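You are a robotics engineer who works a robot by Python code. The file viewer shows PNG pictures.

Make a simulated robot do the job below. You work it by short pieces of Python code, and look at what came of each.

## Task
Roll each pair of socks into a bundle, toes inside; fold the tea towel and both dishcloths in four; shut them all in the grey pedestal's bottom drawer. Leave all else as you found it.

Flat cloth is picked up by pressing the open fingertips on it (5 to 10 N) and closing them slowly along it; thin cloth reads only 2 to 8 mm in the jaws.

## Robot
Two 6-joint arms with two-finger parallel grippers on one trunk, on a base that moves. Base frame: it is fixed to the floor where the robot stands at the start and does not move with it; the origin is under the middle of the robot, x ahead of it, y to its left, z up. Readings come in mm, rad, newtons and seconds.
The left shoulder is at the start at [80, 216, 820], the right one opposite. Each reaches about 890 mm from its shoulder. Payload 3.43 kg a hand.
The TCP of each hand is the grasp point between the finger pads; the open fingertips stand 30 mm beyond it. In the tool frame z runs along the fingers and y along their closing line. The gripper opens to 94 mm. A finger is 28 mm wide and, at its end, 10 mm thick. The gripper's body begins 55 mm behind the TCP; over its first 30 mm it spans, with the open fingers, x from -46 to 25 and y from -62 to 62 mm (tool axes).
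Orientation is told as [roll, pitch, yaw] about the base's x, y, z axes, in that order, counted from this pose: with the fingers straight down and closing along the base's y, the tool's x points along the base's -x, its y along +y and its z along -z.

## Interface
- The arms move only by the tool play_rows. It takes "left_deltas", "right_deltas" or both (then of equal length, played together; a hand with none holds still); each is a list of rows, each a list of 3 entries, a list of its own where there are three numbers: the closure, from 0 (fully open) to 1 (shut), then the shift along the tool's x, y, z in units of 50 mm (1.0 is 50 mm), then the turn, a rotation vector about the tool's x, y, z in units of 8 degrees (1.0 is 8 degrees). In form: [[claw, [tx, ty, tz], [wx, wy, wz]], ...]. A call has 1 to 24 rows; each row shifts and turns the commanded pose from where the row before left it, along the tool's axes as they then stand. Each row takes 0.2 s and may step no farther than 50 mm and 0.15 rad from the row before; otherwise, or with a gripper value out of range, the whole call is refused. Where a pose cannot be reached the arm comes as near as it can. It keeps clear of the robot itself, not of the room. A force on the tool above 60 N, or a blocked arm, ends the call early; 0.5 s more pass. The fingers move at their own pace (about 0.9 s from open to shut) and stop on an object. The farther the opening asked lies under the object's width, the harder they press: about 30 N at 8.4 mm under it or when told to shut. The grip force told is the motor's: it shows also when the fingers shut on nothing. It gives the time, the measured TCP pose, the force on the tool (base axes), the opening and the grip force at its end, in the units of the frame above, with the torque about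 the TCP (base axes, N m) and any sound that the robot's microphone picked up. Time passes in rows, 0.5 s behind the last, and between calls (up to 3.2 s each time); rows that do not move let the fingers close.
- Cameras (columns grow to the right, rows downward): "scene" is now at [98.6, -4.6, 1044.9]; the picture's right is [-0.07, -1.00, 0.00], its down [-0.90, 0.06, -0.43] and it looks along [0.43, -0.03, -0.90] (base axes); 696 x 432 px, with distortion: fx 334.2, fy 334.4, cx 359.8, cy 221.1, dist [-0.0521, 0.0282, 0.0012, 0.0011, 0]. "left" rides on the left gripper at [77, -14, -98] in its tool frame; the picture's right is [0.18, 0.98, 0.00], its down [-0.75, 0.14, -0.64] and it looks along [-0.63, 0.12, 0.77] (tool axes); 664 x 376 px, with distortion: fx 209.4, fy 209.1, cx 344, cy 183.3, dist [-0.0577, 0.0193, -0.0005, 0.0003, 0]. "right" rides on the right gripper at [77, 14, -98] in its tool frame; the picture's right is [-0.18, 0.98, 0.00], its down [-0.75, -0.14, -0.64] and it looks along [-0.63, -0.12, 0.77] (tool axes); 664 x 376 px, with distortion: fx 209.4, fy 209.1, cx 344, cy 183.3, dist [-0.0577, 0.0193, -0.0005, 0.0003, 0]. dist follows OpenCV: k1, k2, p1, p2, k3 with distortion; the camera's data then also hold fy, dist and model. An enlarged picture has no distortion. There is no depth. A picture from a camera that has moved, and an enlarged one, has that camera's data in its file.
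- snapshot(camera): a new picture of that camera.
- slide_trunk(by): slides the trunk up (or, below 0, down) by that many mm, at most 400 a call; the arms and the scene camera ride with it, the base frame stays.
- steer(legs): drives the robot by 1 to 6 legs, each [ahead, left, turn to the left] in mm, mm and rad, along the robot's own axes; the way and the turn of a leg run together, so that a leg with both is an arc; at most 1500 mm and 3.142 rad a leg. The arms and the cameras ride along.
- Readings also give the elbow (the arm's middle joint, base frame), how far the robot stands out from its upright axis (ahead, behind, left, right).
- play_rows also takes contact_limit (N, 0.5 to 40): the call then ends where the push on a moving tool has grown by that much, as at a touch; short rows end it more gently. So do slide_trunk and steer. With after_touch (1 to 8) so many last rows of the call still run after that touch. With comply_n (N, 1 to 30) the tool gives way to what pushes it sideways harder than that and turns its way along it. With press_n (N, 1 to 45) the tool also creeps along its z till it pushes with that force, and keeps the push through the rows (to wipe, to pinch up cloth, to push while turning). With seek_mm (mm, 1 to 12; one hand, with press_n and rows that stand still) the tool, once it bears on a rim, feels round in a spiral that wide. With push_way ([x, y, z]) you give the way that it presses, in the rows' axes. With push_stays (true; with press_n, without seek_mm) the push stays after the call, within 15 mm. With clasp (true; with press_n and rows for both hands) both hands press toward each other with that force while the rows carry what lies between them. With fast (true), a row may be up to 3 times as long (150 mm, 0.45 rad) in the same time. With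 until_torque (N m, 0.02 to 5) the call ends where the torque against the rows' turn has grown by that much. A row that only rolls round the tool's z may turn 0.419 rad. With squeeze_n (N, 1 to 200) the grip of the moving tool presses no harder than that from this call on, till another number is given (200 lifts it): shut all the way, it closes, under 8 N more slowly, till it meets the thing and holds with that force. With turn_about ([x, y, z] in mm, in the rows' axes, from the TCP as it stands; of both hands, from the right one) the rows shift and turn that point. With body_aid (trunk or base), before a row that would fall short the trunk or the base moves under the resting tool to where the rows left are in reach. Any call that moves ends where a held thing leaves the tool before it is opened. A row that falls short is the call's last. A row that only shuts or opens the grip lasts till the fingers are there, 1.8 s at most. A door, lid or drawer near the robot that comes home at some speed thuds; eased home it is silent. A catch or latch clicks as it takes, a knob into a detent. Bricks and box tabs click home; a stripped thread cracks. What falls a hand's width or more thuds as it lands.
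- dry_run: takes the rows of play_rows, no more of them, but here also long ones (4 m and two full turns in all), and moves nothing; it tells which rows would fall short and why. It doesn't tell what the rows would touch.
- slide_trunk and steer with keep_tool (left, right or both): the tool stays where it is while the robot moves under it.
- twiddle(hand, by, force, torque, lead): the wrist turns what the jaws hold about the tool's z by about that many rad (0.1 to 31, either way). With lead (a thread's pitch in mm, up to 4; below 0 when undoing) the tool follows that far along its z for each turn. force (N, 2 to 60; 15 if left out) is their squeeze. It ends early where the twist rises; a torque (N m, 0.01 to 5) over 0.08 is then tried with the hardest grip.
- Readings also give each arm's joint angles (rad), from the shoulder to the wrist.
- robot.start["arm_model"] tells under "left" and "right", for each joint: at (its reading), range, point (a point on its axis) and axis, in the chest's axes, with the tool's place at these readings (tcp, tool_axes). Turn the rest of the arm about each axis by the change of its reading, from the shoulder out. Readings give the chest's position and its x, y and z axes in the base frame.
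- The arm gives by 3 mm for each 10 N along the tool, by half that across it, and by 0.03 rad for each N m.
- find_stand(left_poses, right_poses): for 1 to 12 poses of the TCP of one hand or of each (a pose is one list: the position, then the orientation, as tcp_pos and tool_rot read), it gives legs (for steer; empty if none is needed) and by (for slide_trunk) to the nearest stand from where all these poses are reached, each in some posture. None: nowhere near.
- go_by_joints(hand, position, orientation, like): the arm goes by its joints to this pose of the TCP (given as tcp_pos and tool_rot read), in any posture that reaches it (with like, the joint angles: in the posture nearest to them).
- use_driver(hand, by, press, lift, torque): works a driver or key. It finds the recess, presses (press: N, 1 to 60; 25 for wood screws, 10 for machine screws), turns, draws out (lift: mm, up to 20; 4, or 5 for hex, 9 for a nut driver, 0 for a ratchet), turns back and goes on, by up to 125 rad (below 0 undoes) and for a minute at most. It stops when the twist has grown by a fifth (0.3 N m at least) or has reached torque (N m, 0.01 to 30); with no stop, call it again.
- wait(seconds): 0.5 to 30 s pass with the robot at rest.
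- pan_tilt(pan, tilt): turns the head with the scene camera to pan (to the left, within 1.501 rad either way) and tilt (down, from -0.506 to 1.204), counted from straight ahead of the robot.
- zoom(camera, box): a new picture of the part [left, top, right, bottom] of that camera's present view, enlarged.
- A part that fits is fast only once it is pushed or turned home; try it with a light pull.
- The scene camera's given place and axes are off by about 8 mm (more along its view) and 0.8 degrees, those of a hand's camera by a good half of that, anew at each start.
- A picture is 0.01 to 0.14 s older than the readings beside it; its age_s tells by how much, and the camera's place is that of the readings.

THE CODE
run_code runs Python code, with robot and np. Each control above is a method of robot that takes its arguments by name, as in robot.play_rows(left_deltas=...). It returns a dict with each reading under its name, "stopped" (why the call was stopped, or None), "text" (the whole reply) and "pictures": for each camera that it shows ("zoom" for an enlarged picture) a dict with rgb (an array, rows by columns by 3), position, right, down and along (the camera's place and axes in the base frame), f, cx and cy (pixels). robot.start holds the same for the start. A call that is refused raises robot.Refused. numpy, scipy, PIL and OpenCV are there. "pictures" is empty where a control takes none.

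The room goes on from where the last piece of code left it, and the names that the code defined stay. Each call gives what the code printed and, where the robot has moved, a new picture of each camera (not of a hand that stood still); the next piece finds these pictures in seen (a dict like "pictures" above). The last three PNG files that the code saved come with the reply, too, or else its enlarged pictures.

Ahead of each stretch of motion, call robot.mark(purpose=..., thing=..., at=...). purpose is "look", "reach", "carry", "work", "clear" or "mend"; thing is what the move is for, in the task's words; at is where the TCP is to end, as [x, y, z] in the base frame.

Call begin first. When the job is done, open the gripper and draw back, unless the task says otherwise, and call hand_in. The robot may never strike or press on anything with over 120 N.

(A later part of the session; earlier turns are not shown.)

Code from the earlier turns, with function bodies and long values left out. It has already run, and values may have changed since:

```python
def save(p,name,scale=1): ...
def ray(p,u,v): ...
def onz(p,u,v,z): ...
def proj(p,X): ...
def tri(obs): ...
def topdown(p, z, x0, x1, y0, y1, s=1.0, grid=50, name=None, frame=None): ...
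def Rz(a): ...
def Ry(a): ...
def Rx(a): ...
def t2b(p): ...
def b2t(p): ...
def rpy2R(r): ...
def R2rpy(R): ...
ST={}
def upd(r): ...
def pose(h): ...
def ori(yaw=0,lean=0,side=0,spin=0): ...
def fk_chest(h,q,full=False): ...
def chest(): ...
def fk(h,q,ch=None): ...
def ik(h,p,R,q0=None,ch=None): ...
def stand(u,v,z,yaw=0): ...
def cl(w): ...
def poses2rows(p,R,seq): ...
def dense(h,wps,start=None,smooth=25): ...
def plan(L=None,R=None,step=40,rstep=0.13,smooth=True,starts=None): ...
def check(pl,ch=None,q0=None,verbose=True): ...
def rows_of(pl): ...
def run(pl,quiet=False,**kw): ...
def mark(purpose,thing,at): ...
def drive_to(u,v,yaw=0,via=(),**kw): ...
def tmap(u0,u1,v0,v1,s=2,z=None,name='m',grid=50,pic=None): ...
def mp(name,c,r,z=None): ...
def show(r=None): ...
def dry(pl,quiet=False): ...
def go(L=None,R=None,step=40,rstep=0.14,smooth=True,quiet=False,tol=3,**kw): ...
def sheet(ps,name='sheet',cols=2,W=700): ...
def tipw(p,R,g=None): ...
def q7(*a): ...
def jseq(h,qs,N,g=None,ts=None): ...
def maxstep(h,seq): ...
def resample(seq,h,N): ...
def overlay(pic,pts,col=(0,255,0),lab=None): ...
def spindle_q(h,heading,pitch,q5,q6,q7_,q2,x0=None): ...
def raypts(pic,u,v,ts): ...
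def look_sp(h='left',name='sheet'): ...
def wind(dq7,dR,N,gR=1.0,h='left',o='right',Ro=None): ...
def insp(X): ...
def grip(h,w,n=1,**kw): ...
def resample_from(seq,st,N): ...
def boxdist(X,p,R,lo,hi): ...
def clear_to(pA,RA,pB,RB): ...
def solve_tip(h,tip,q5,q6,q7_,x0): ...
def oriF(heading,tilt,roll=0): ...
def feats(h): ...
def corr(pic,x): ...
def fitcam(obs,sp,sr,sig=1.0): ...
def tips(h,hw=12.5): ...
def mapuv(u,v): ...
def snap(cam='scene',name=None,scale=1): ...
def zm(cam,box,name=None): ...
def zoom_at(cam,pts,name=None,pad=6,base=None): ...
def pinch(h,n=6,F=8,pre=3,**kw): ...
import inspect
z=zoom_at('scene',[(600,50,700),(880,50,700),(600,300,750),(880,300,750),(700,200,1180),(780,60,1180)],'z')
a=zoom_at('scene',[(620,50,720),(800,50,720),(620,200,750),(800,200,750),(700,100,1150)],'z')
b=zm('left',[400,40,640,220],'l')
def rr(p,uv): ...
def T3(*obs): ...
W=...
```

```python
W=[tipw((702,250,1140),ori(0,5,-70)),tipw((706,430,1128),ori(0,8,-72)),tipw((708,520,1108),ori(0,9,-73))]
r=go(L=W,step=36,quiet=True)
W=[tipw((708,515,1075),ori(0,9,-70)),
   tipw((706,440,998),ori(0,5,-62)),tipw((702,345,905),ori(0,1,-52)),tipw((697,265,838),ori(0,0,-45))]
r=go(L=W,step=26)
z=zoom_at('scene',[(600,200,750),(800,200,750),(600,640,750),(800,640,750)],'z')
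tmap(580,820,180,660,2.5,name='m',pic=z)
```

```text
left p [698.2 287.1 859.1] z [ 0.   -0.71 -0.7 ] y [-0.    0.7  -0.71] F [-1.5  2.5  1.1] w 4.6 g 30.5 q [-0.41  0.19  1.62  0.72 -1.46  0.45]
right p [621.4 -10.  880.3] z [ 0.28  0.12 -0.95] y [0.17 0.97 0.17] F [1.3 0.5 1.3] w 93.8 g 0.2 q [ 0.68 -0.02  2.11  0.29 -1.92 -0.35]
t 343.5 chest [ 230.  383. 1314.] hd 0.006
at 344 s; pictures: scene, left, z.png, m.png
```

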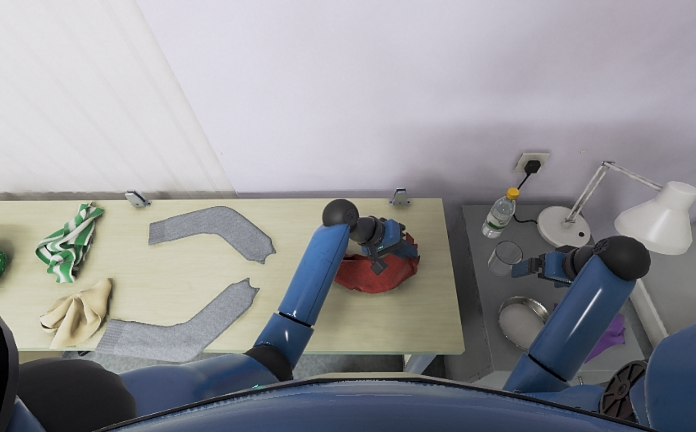

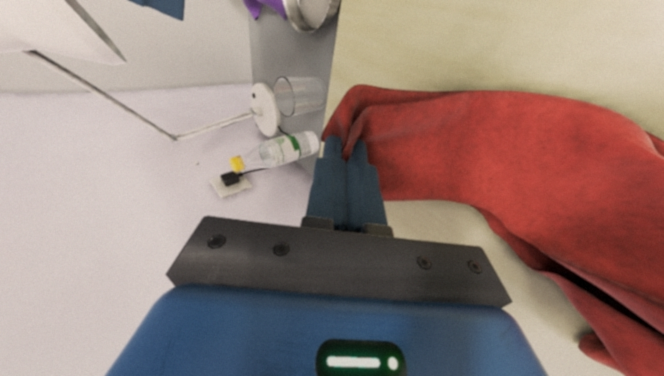

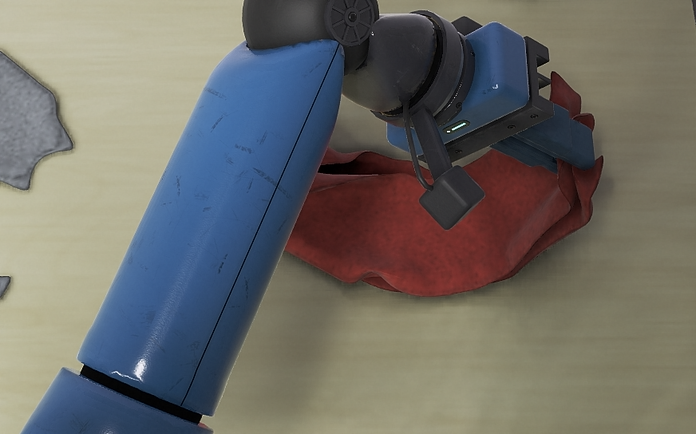

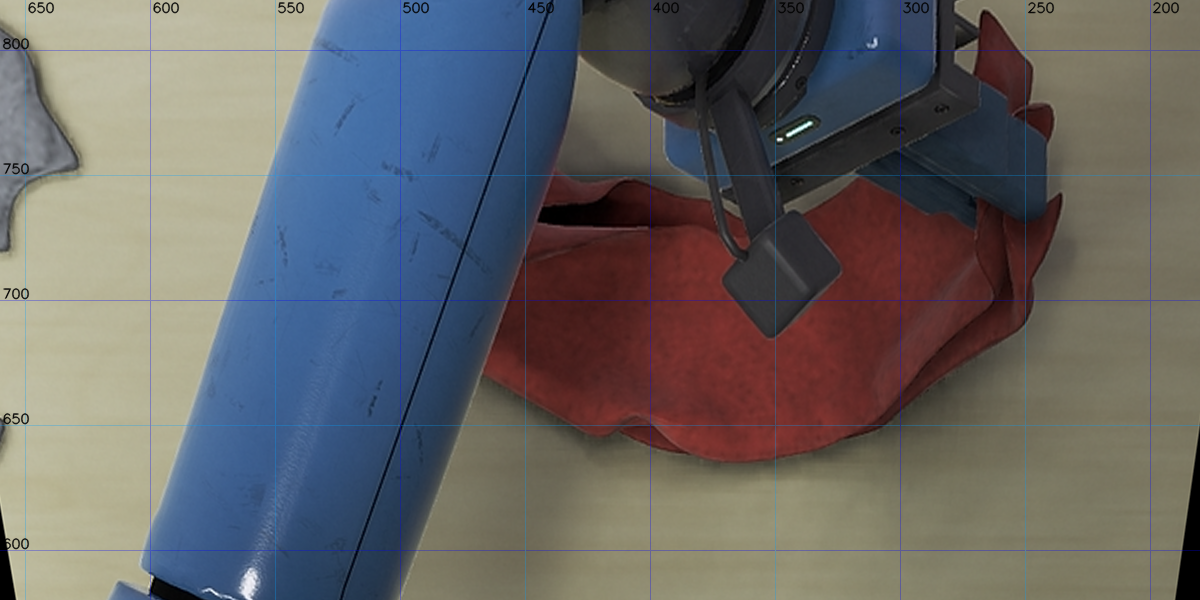

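```python
mark('work','red socks',(690,338,792))
W=[tipw((697,268,812),ori(0,0,-48)),tipw((694,286,792),ori(0,0,-53)),tipw((690,314,775),ori(0,0,-56))]
r=go(L=W,step=16)
z=zoom_at('scene',[(620,220,750),(780,220,750),(620,400,750),(780,400,750)],'z')
tmap(610,790,220,400,5,z=765,name='m',pic=z,grid=20)
l=zm('left',[240,10,480,190],'l')
```

```text
left p [690.1 338.7 791.9] z [ 0.01 -0.83 -0.56] y [-0.    0.56 -0.83] F [-1.7 -0.4  0. ] w 4.6 g 30.2 q [-0.24  0.1   1.43  0.97 -1.35  0.1 ]
right p [621.4 -10.  880.2] z [ 0.28  0.12 -0.95] y [0.17 0.97 0.17] F [1.2 0.4 1.4] w 93.8 g 0.1 q [ 0.68 -0.02  2.11  0.29 -1.92 -0.35]
t 345.4 chest [ 231.  383. 1314.] hd 0.006
at 345 s; pictures: scene, left, z.png, m.png, l.png
```

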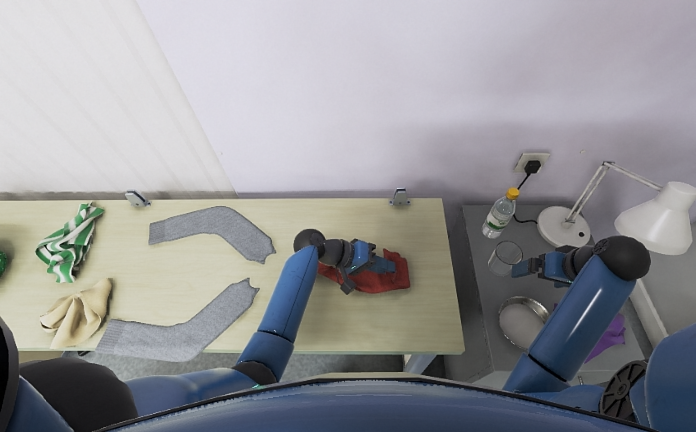

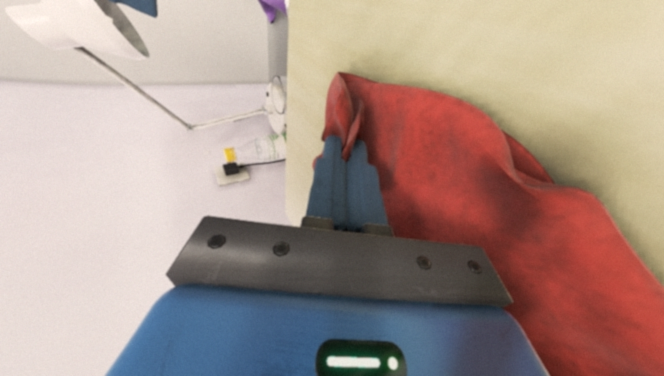

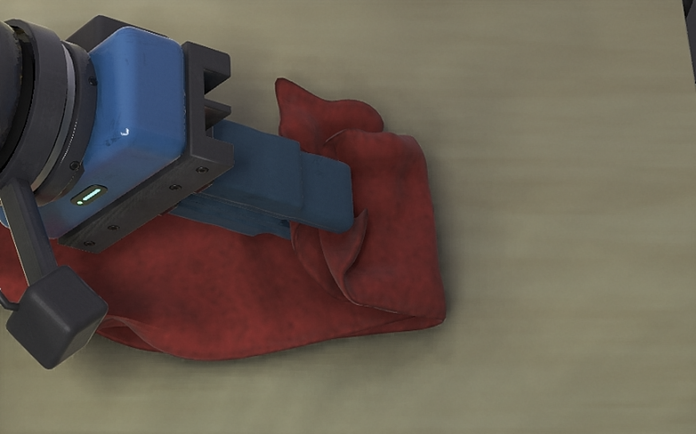

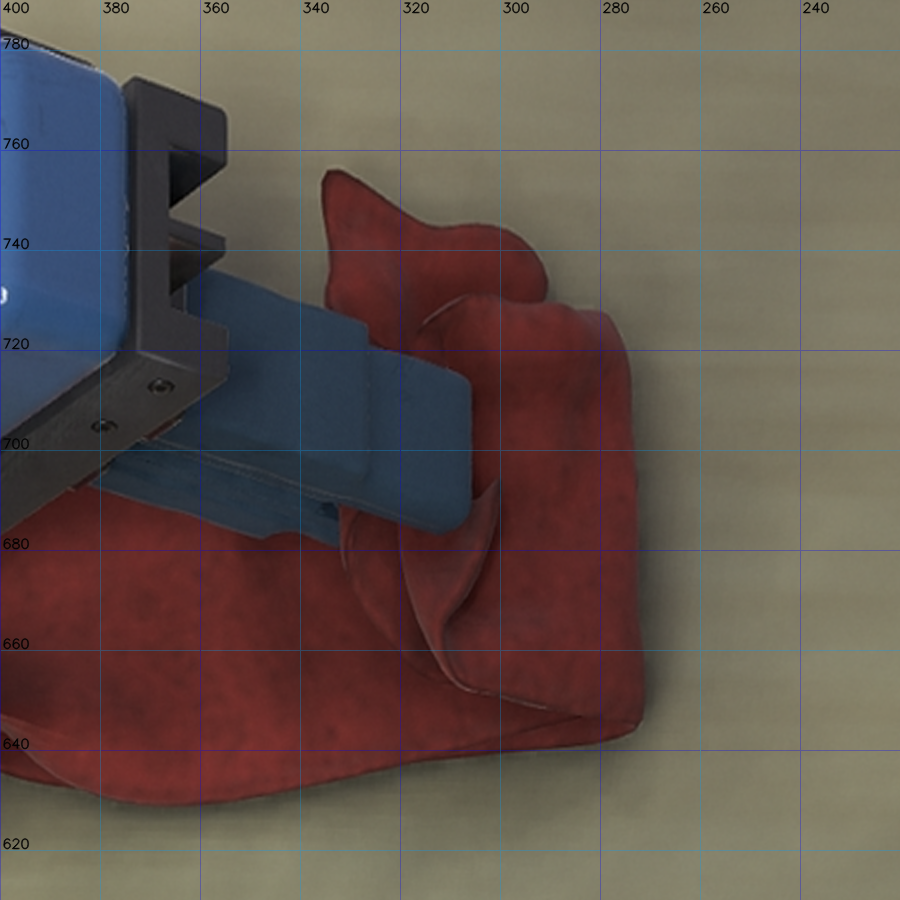

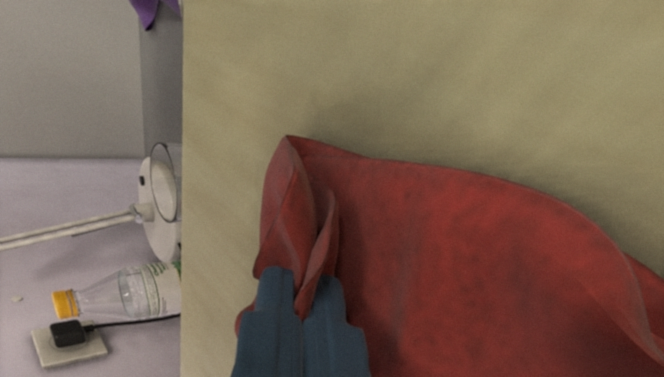

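```python
R=ori(0,0,-56)
r=go(L=[tipw((678,319,773),R)],step=8,quiet=True)
mark('reach','red socks',(685,285,850))
r=go(L=[tipw((678,319,774),R,cl(13)),tipw((678,319,776),R,cl(18)),tipw((678,321,777),R,cl(18))],step=10,quiet=True,smooth=False)
r=go(L=[tipw((678,346,788),ori(0,0,-52),cl(18)),tipw((680,335,820),ori(0,0,-28),cl(30)),tipw((684,290,815),ori(0,0,0),cl(42))],step=22)
z=zoom_at('scene',[(600,220,750),(800,220,750),(600,600,750),(800,600,750)],'z')
tmap(600,800,220,600,3,z=760,name='m',pic=z,grid=20)
l=zm('left',[200,0,560,220],'l')
```

```text
left p [683.4 289.5 844.8] z [-0.  0. -1.] y [-0.  1.  0.] F [ 1.5 -0.3 -0.9] w 41.7 g 0.1 q [-0.7   0.39  1.48 -0.   -1.87  0.7 ]
right p [621.4 -10.1 880.2] z [ 0.28  0.12 -0.95] y [0.17 0.97 0.17] F [ 1.3 -0.3  1.7] w 93.8 g 0.2 q [ 0.68 -0.02  2.11  0.29 -1.92 -0.35]
t 349.3 chest [ 231.  383. 1314.] hd 0.006
at 349 s; pictures: scene, left, z.png, m.png, l.png
```

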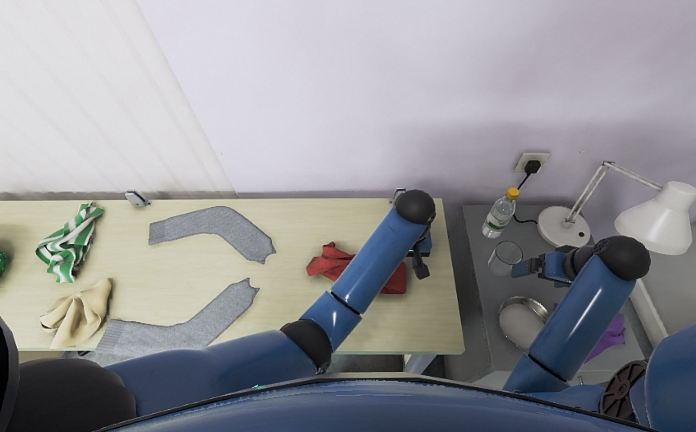

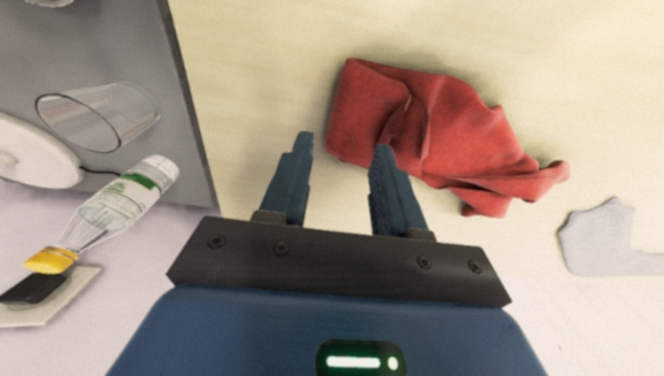

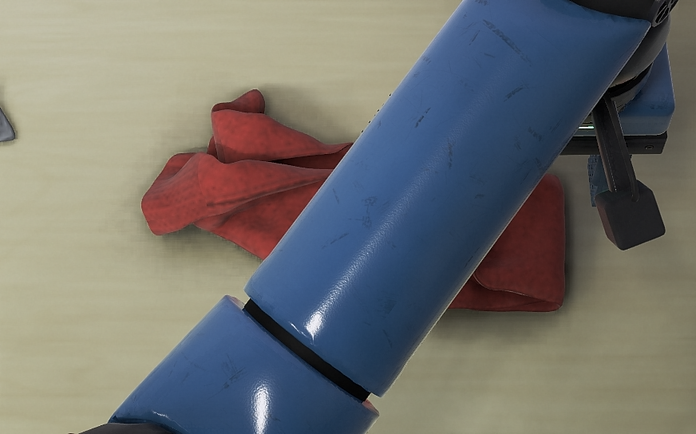

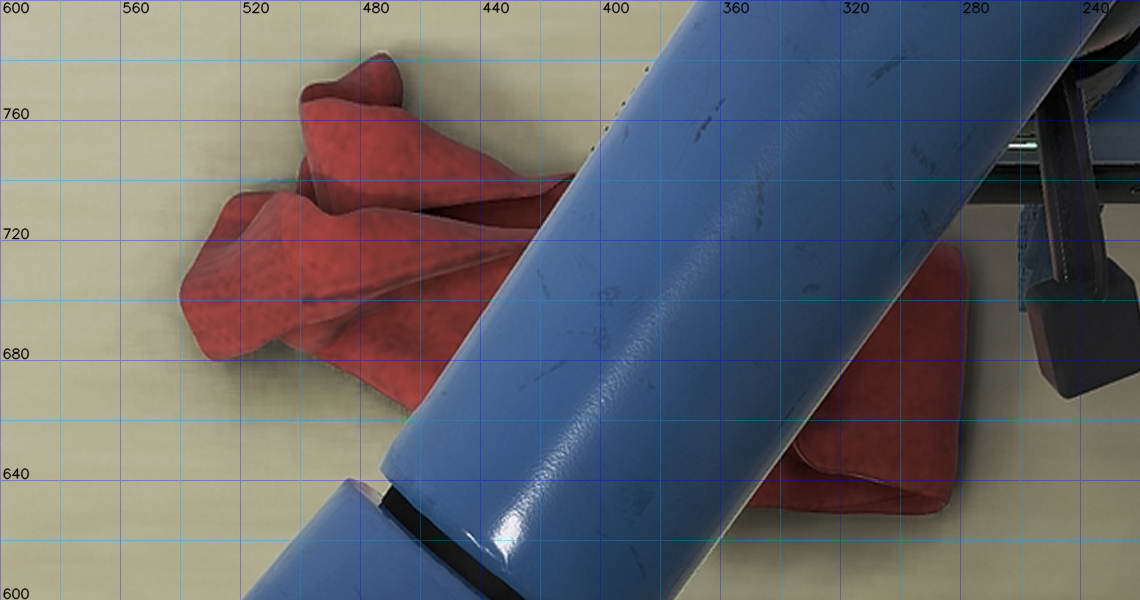

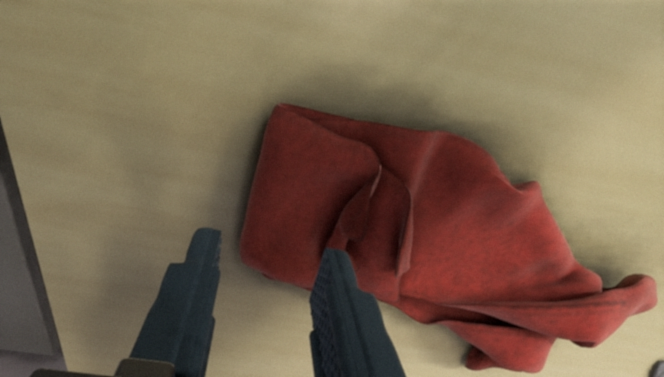

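```python
tmap(600,800,240,560,4,z=760,name='m',pic=l,grid=20)
z=zoom_at('scene',[(660,420,750),(790,420,750),(660,560,750),(790,560,750)],'z')
l2=zm('left',[420,110,590,230],'l')
```

```text
at 349 s; pictures: m.png, z.png, l.png
```

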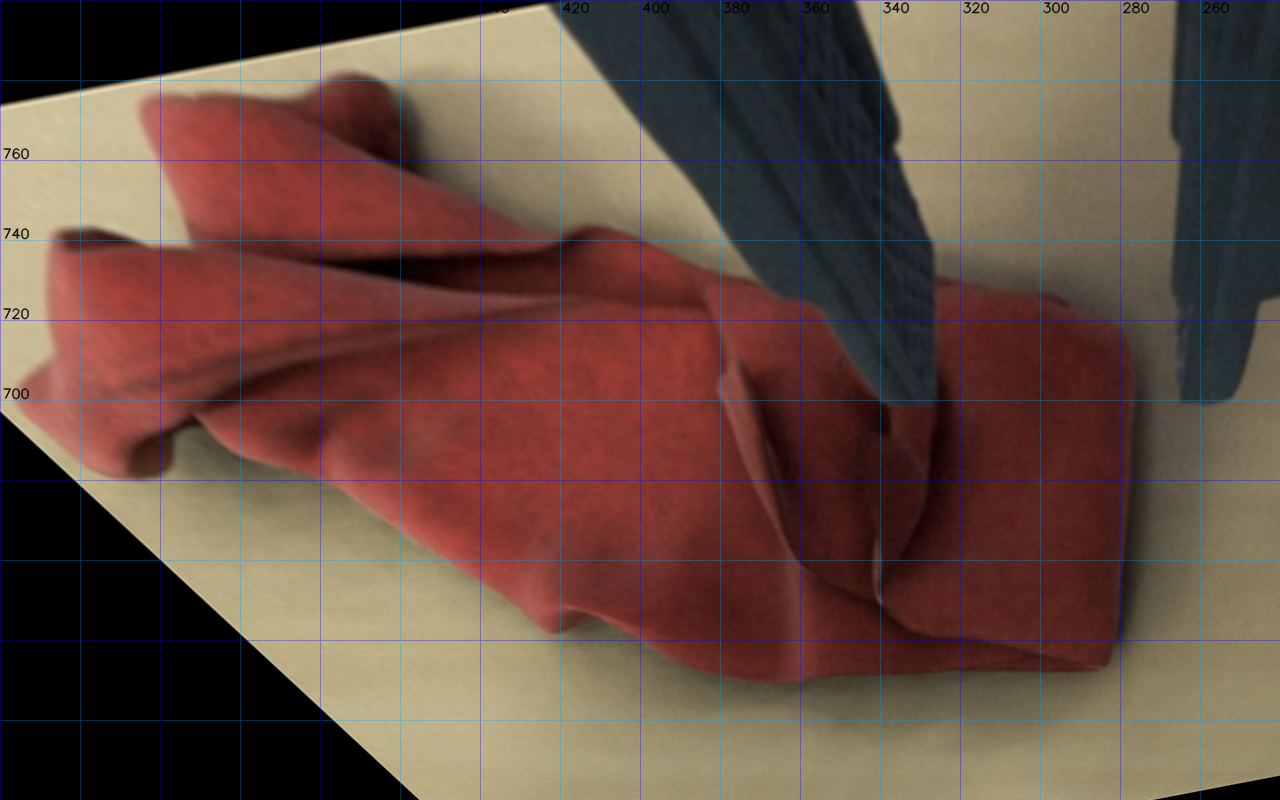

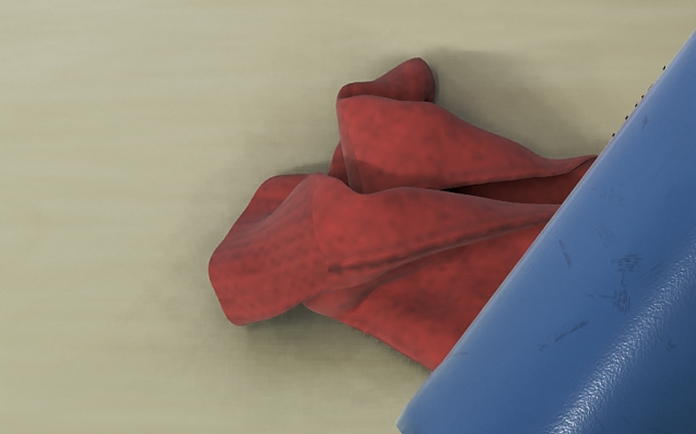

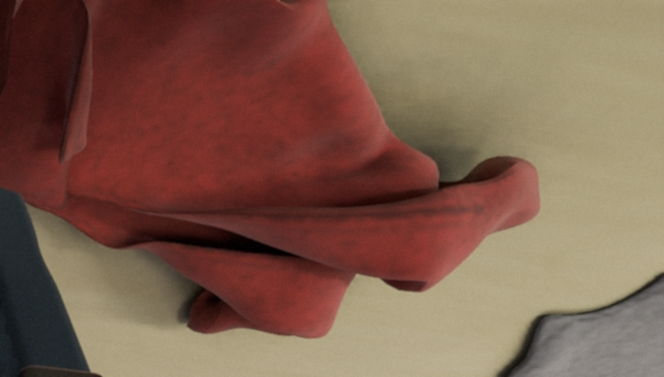

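```python
def rollpinch(h,u,v,d,yaw=0,w=40,z=759,F=7,tilt=10):
    # v: rear edge; d=+1 rolls toward +v
    R=ori(yaw,0,tilt*d); vc=v+d*(w/2-8)
    go(**{h[0].upper():[tipw((u,vc,z+28),R,cl(w)),tipw((u,vc,z),R,cl(w))]},step=18,quiet=True)
    return pinch(h,n=5,F=F,pre=3)
mark('reach','red socks',(677,287,787))
ok=rollpinch('left',677,280,+1,yaw=-3)
l=zm('left',[220,20,460,200],'l')
```

```text
pinch left [677.7 288.  786. ] w 8.7 g 6.6 F [-0.9  4.6  7.8]
at 358 s; pictures: scene, left, l.png
```

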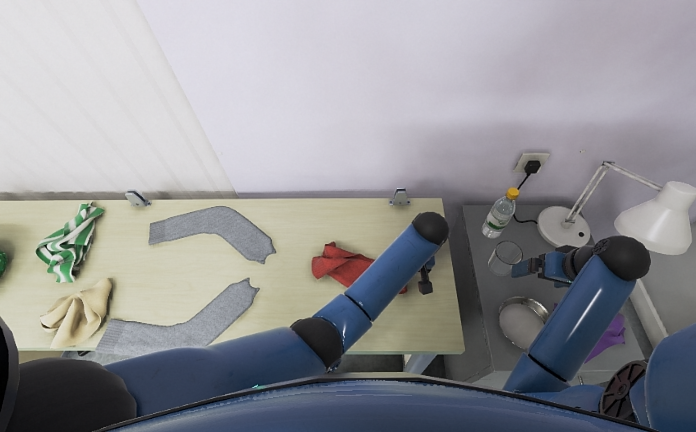

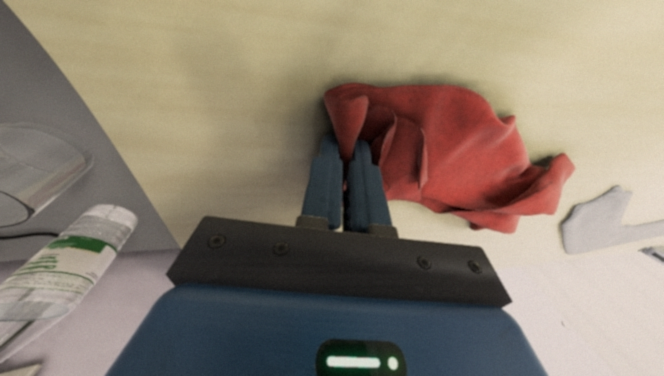

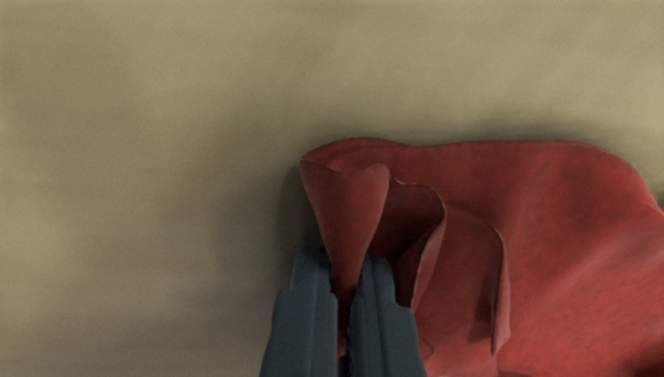

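```python
def flip(h,p0,p1,d,y0=0,y1=0,top=811,tend=56,lean=0):
    p0=np.array(p0,float); p1=np.array(p1,float); W=[]
    for f,zf,t in [(0.07,0.45,0),(0.26,0.86,0.29),(0.52,1.0,0.59),(0.80,None,0.86),(1.0,None,1.0)]:
        q=p0+(p1-p0)*f
        q[2]=p0[2]+(top-p0[2])*zf if zf else (p1[2]+(top-p1[2])*0.64 if f<1 else p1[2])
        W.append(tipw(q,ori(y0+(y1-y0)*f,lean*f,-d*tend*t)))
    return go(**{h[0].upper():W},step=22,rstep=0.14)
mark('work','red socks',(685,422,795))
r=flip('left',(678,293,757),(685,397,778),+1,-3,-6,top=808)
z=zoom_at('scene',[(620,300,750),(780,300,750),(620,460,750),(780,460,750)],'z')
tmap(610,790,290,470,5,z=770,name='m',pic=z,grid=20)
l=zm('left',[240,10,480,190],'l')
```

```text
left p [688.  422.1 791.7] z [-0.09 -0.83 -0.55] y [ 0.06  0.55 -0.83] F [-2.1  0.7 -1.2] w 7.9 g 4.1 q [-0.02  0.13  1.39  0.98 -1.62 -0.09]
right p [621.4 -10.3 880.2] z [ 0.28  0.12 -0.95] y [0.17 0.97 0.17] F [-0.1  0.5  0.3] w 93.8 g 0.0 q [ 0.68 -0.02  2.11  0.29 -1.92 -0.35]
t 360.6 chest [ 230.  383. 1314.] hd 0.006
at 362 s; pictures: scene, left, z.png, m.png, l.png
```

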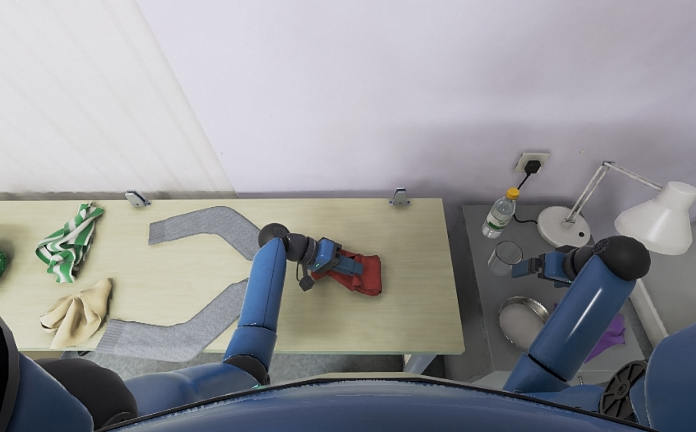

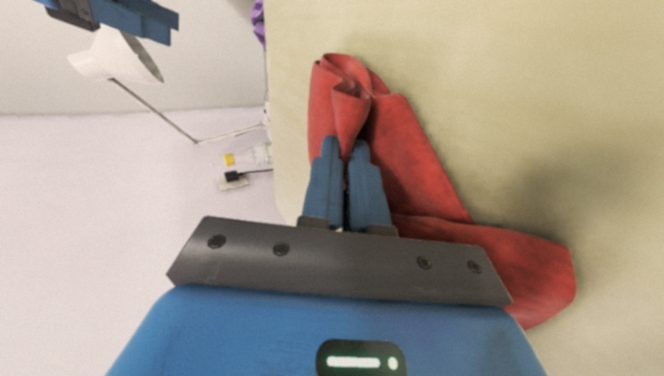

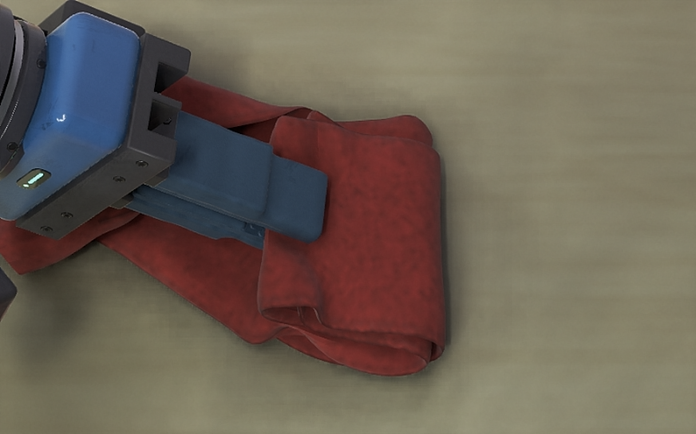

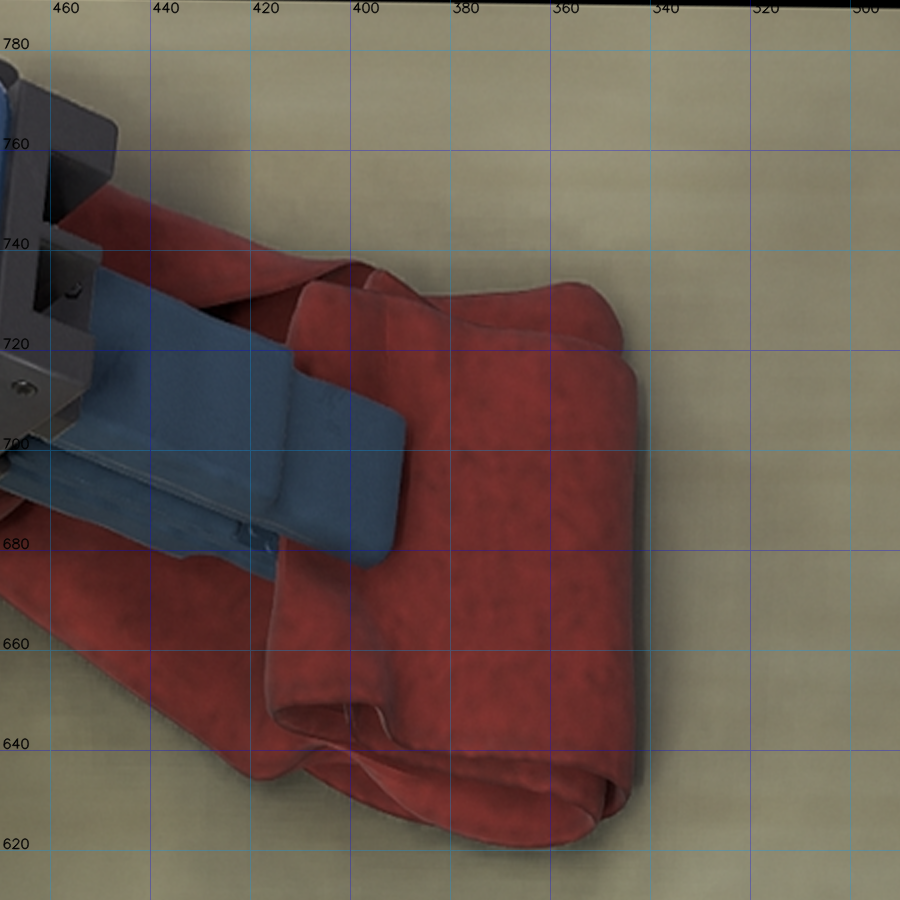

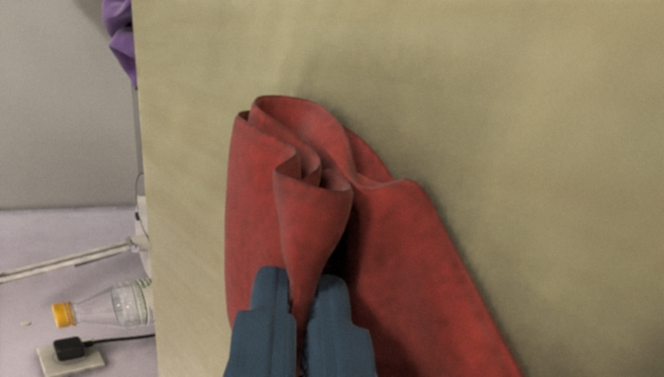

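```python
def letgo(h,tip,R,d,w=19):
    tip=np.array(tip,float); K=h[0].upper()
    go(**{K:[tipw(tip+[0,0,1],R,cl(w-5)),tipw(tip+[0,0,2],R,cl(w)),tipw(tip+[0,2*d,3],R,cl(w))]},step=10,quiet=True,smooth=False)
mark('reach','red socks',(688,410,860))
R=ori(-6,0,-56)
letgo('left',(685,397,778),R,+1)
r=go(L=[tipw((687,423,791),ori(-6,0,-51),cl(19)),tipw((688,410,828),ori(-6,0,-22),cl(36))],step=22)
z=zoom_at('scene',[(620,320,750),(790,320,750),(620,560,750),(790,560,750)],'z')
l=zm('left',[280,20,600,240],'l')
tmap(600,800,300,580,4,z=765,name='m',pic=l,grid=20)
```

```text
left p [689.  419.7 856.6] z [-0.03 -0.37 -0.93] y [ 0.1   0.92 -0.37] F [-1.2  1.7 -0.8] w 36.0 g 0.1 q [-0.26  0.15  1.81  0.39 -1.87  0.29]
right p [621.5 -10.5 879.9] z [ 0.28  0.12 -0.95] y [0.17 0.97 0.17] F [-0.3  0.3  0.2] w 93.8 g 0.0 q [ 0.68 -0.02  2.11  0.29 -1.92 -0.35]
t 363.8 chest [ 230.  382. 1314.] hd 0.006
at 364 s; pictures: scene, left, z.png, l.png, m.png
```

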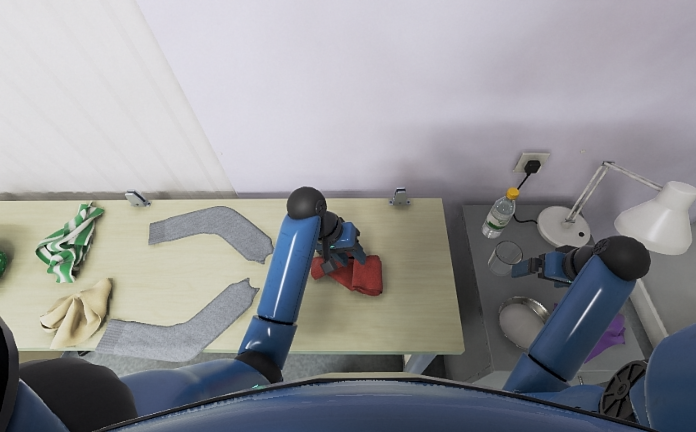

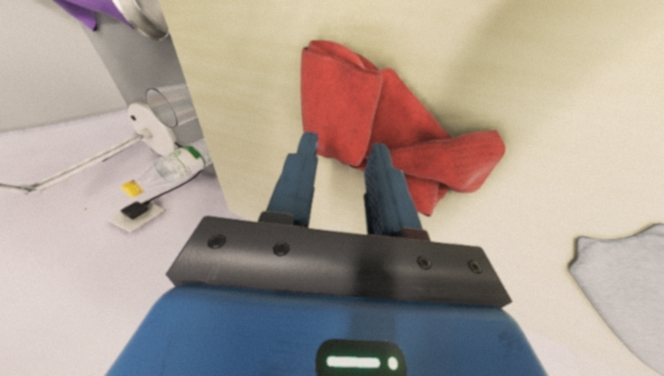

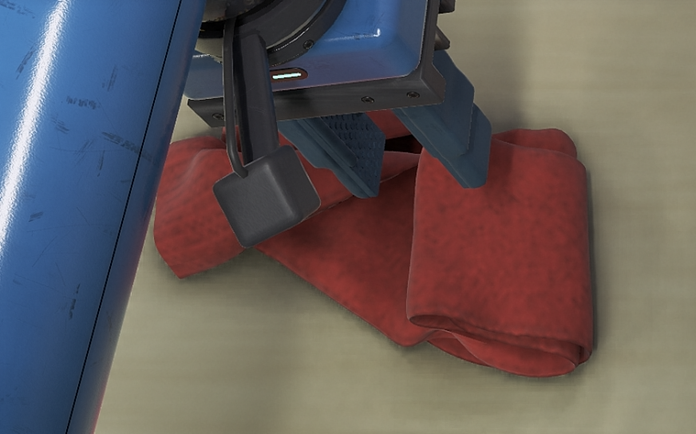

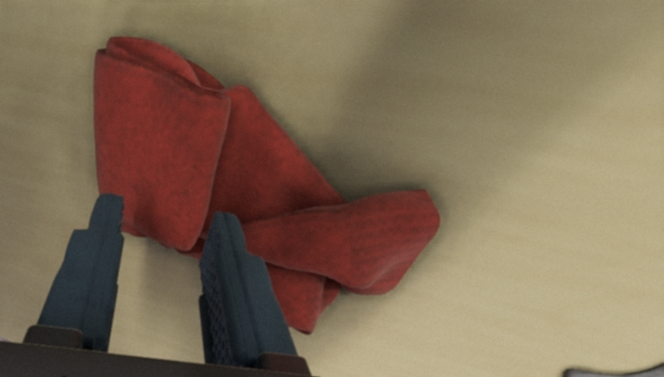

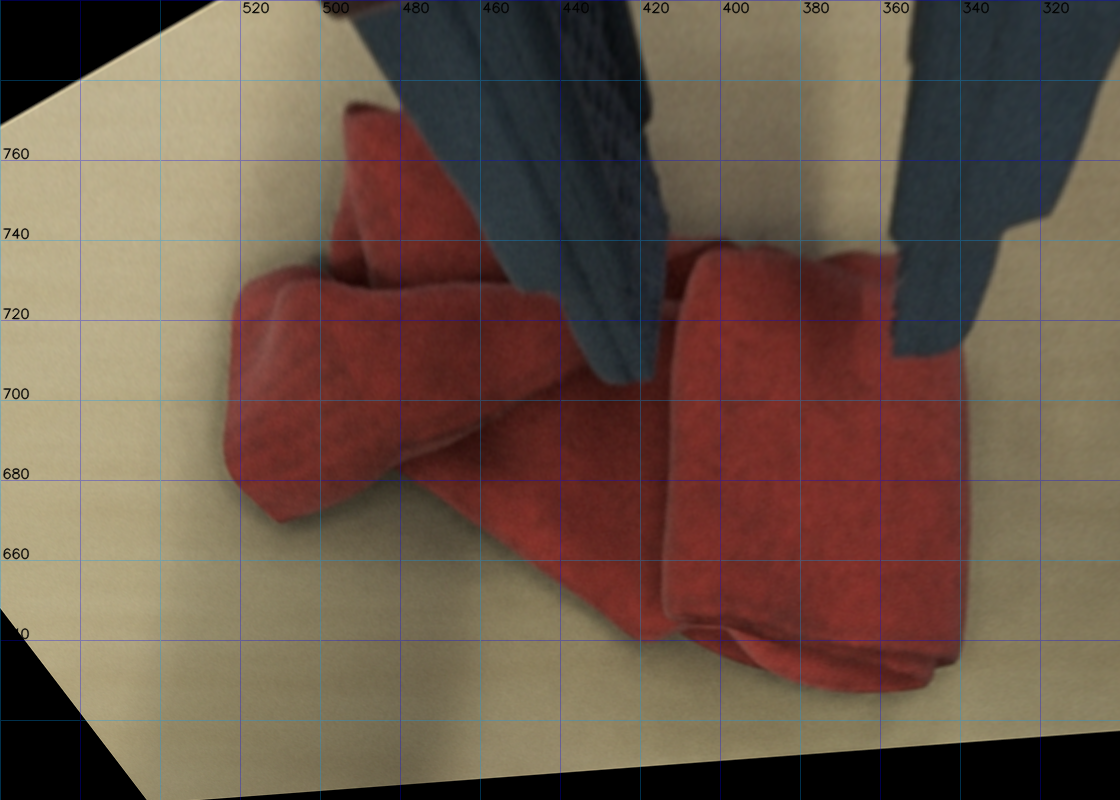

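```python
mark('mend','red socks',(790,480,870))
r=go(L=[tipw((740,445,845),ori(-8,0,-10),cl(40)),tipw((800,478,840),ori(-10,0,0),cl(44))],step=25)
z=zoom_at('scene',[(660,400,750),(810,400,750),(660,560,750),(810,560,750)],'z')
l=zoom_at('left',[(660,410,750),(800,410,750),(660,550,750),(800,550,750)],'l')
tmap(640,820,390,570,5,z=765,name='m',pic=l,grid=20)
```

```text
left p [800.6 479.1 869.3] z [ 0.   -0.01 -1.  ] y [ 0.18  0.98 -0.01] F [-1.9  1.8  0.9] w 43.9 g 0.1 q [-0.24  0.46  1.45  0.01 -1.9   0.06]
right p [621.4 -10.1 880.2] z [ 0.28  0.12 -0.95] y [0.17 0.97 0.17] F [-1.8  0.1 -0.4] w 93.8 g 0.1 q [ 0.68 -0.02  2.11  0.29 -1.92 -0.35]
t 365.6 chest [ 230.  383. 1314.] hd 0.006
at 366 s; pictures: scene, left, z.png, l.png, m.png
```

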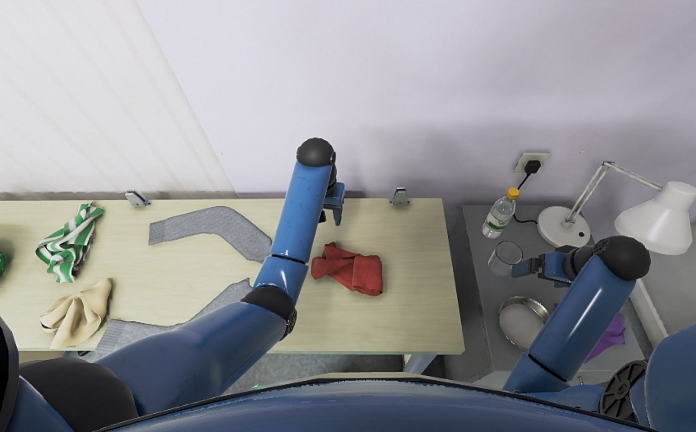

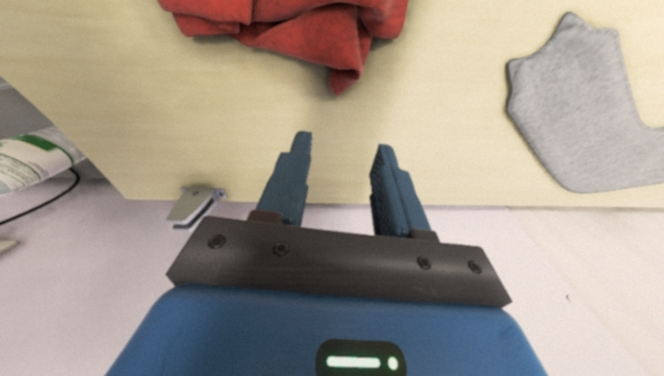

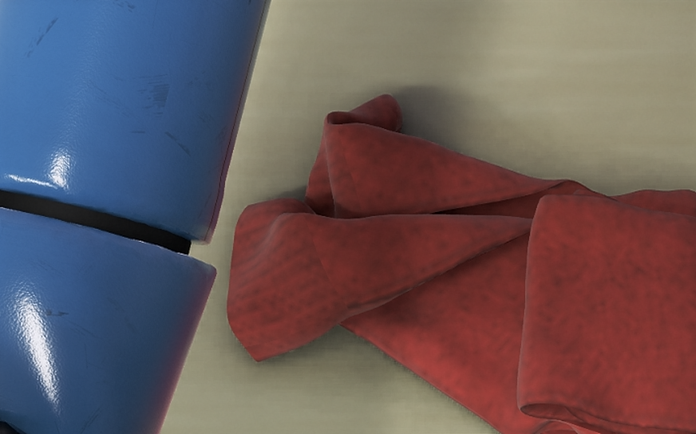

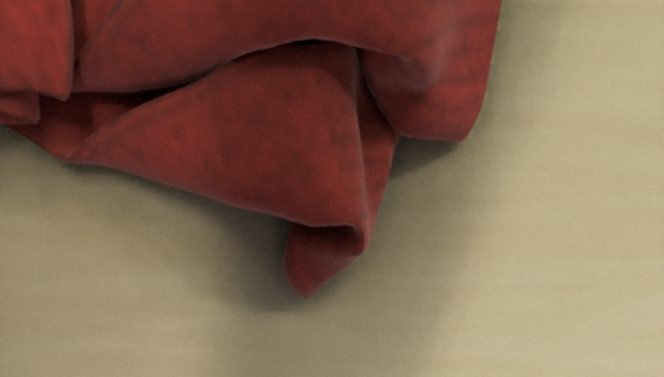

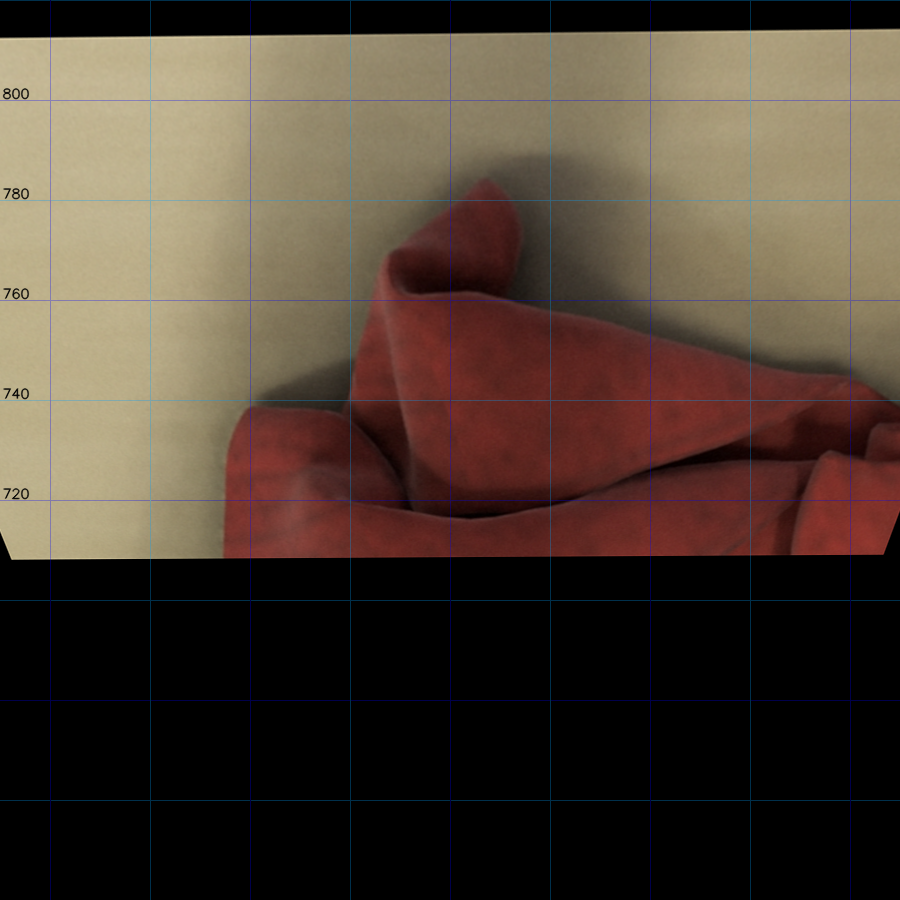

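```python
X=T3((z,390,97),(l,307,298)); print(X,b2t(X[0]))
X=T3((z,328,115),(l,365,243)); print(X,b2t(X[0]))
mark('mend','red socks',(781,474,783))
R=ori(-10,0,0)
r=go(L=[tipw((783,473,790),R,cl(40)),tipw((782,472,754),R,cl(40))],step=22,quiet=True)
print(pose('left')[0],b2t(ST['left_ft_force']))
ok=pinch('left',n=5,F=7,pre=3)
z=zoom_at('scene',[(660,400,750),(810,400,750),(660,560,750),(810,560,750)],'z')
l=zm('left',[220,0,460,190],'l')
```

```text
(array([695.308, 606.311, 738.388]), [0.6, 0.6]) [792.622 472.034 738.388]
(array([664.143, 620.728, 774.342]), [0.5, 0.5]) [764.542 491.798 774.342]
[781.682 472.286 783.7  ] [-0.125  1.547  0.8  ]
pinch left [782.1 471.  780.1] w 2.7 g 23.3 F [-1.9  0.6  7.1]
at 371 s; pictures: scene, left, z.png, l.png
```

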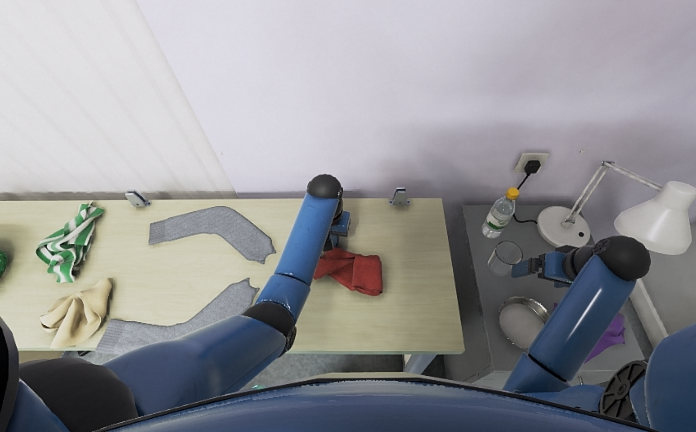

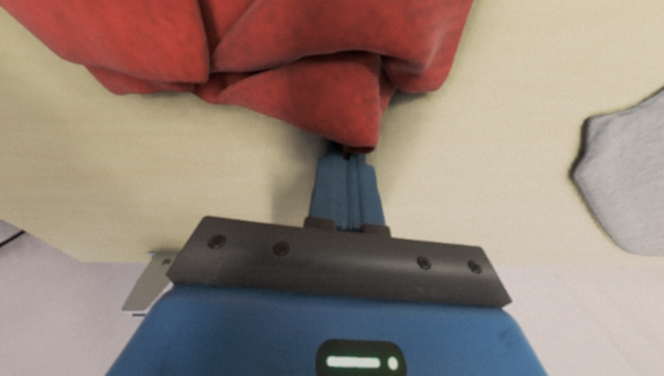

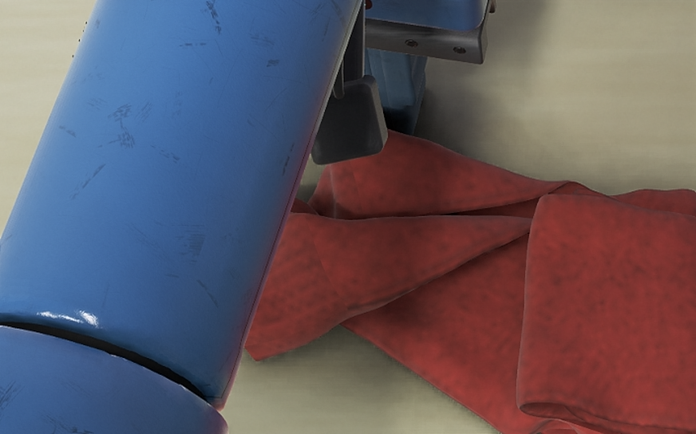

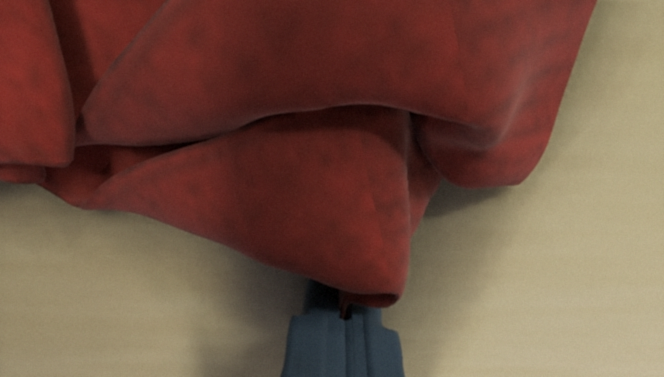

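```python
mark('mend','red socks',(770,558,795))
r=go(L=[tipw((795,492,764),ori(-12,0,0)),tipw((793,528,768),ori(-5,0,0)),tipw((772,556,764),ori(5,0,0))],step=14)
z=zoom_at('scene',[(620,330,750),(830,330,750),(620,600,750),(830,600,750)],'z')
l=zm('left',[120,0,500,190],'l')
```

```text
left p [771.  557.3 791.4] z [ 0.    0.01 -1.  ] y [-0.08  1.    0.01] F [-0.8  1.3  0.3] w 2.7 g 22.9 q [-0.1   0.3   1.44 -0.01 -1.74  0.18]
right p [621.3 -10.1 880.3] z [ 0.28  0.12 -0.95] y [0.17 0.97 0.17] F [-0.7  0.4 -0.8] w 93.8 g 0.2 q [ 0.68 -0.02  2.11  0.29 -1.92 -0.35]
t 372.8 chest [ 230.  383. 1314.] hd 0.006
at 373 s; pictures: scene, left, z.png, l.png
```

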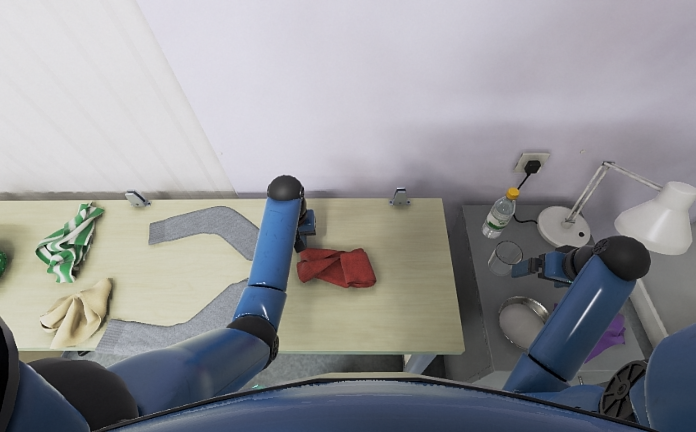

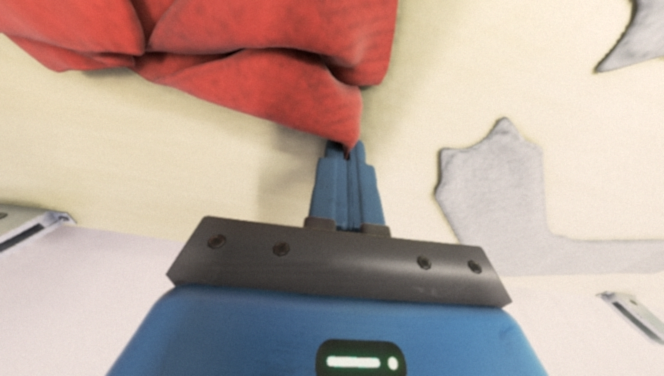

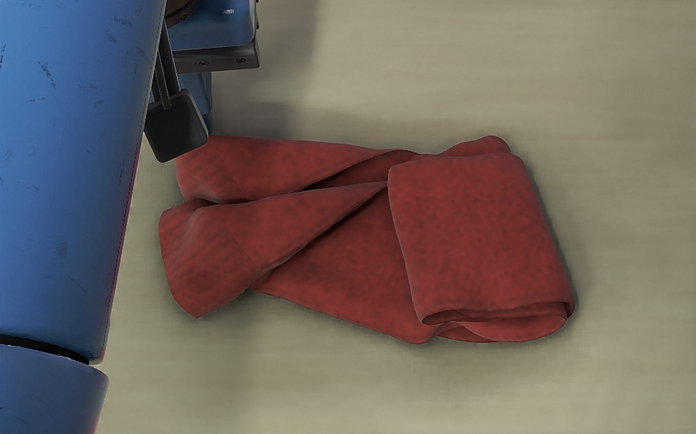

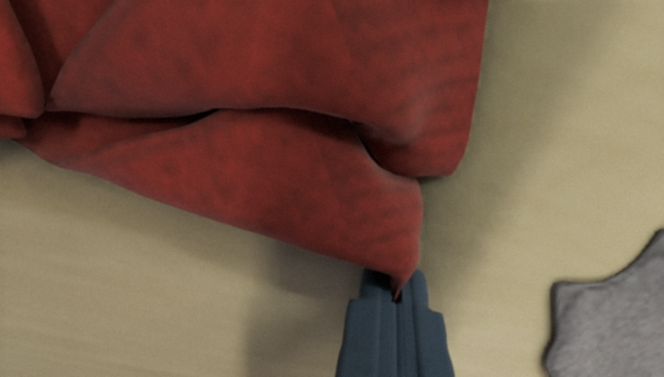

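```python
mark('reach','red socks',(700,400,860))
R=ori(5,0,0)
r=go(L=[tipw((771,556,764),R,cl(10)),tipw((771,557,765),R,cl(18)),tipw((772,558,768),R,cl(18))],step=10,quiet=True,smooth=False)
r=go(L=[tipw((772,560,800),R,cl(24)),tipw((745,500,828),ori(-4,0,0),cl(40)),tipw((702,400,825),ori(-14,0,6),cl(48))],step=28)
z=zoom_at('scene',[(620,330,750),(830,330,750),(620,600,750),(830,600,750)],'z')
l=zm('left',[220,0,580,220],'l')
tmap(610,800,340,600,4,z=765,name='m',pic=l,grid=20)
```

```text
left p [700.9 396.3 854.5] z [ 0.03  0.1  -0.99] y [0.24 0.96 0.11] F [0.3 0.8 0.1] w 48.3 g 0.0 q [-0.53  0.28  1.66 -0.11 -1.97  0.24]
right p [621.4 -10.1 880.2] z [ 0.28  0.12 -0.95] y [0.17 0.97 0.17] F [-0.9  0.9 -0.8] w 93.8 g 0.2 q [ 0.68 -0.02  2.11  0.29 -1.92 -0.35]
t 376.3 chest [ 230.  383. 1314.] hd 0.006
at 376 s; pictures: scene, left, z.png, l.png, m.png
```

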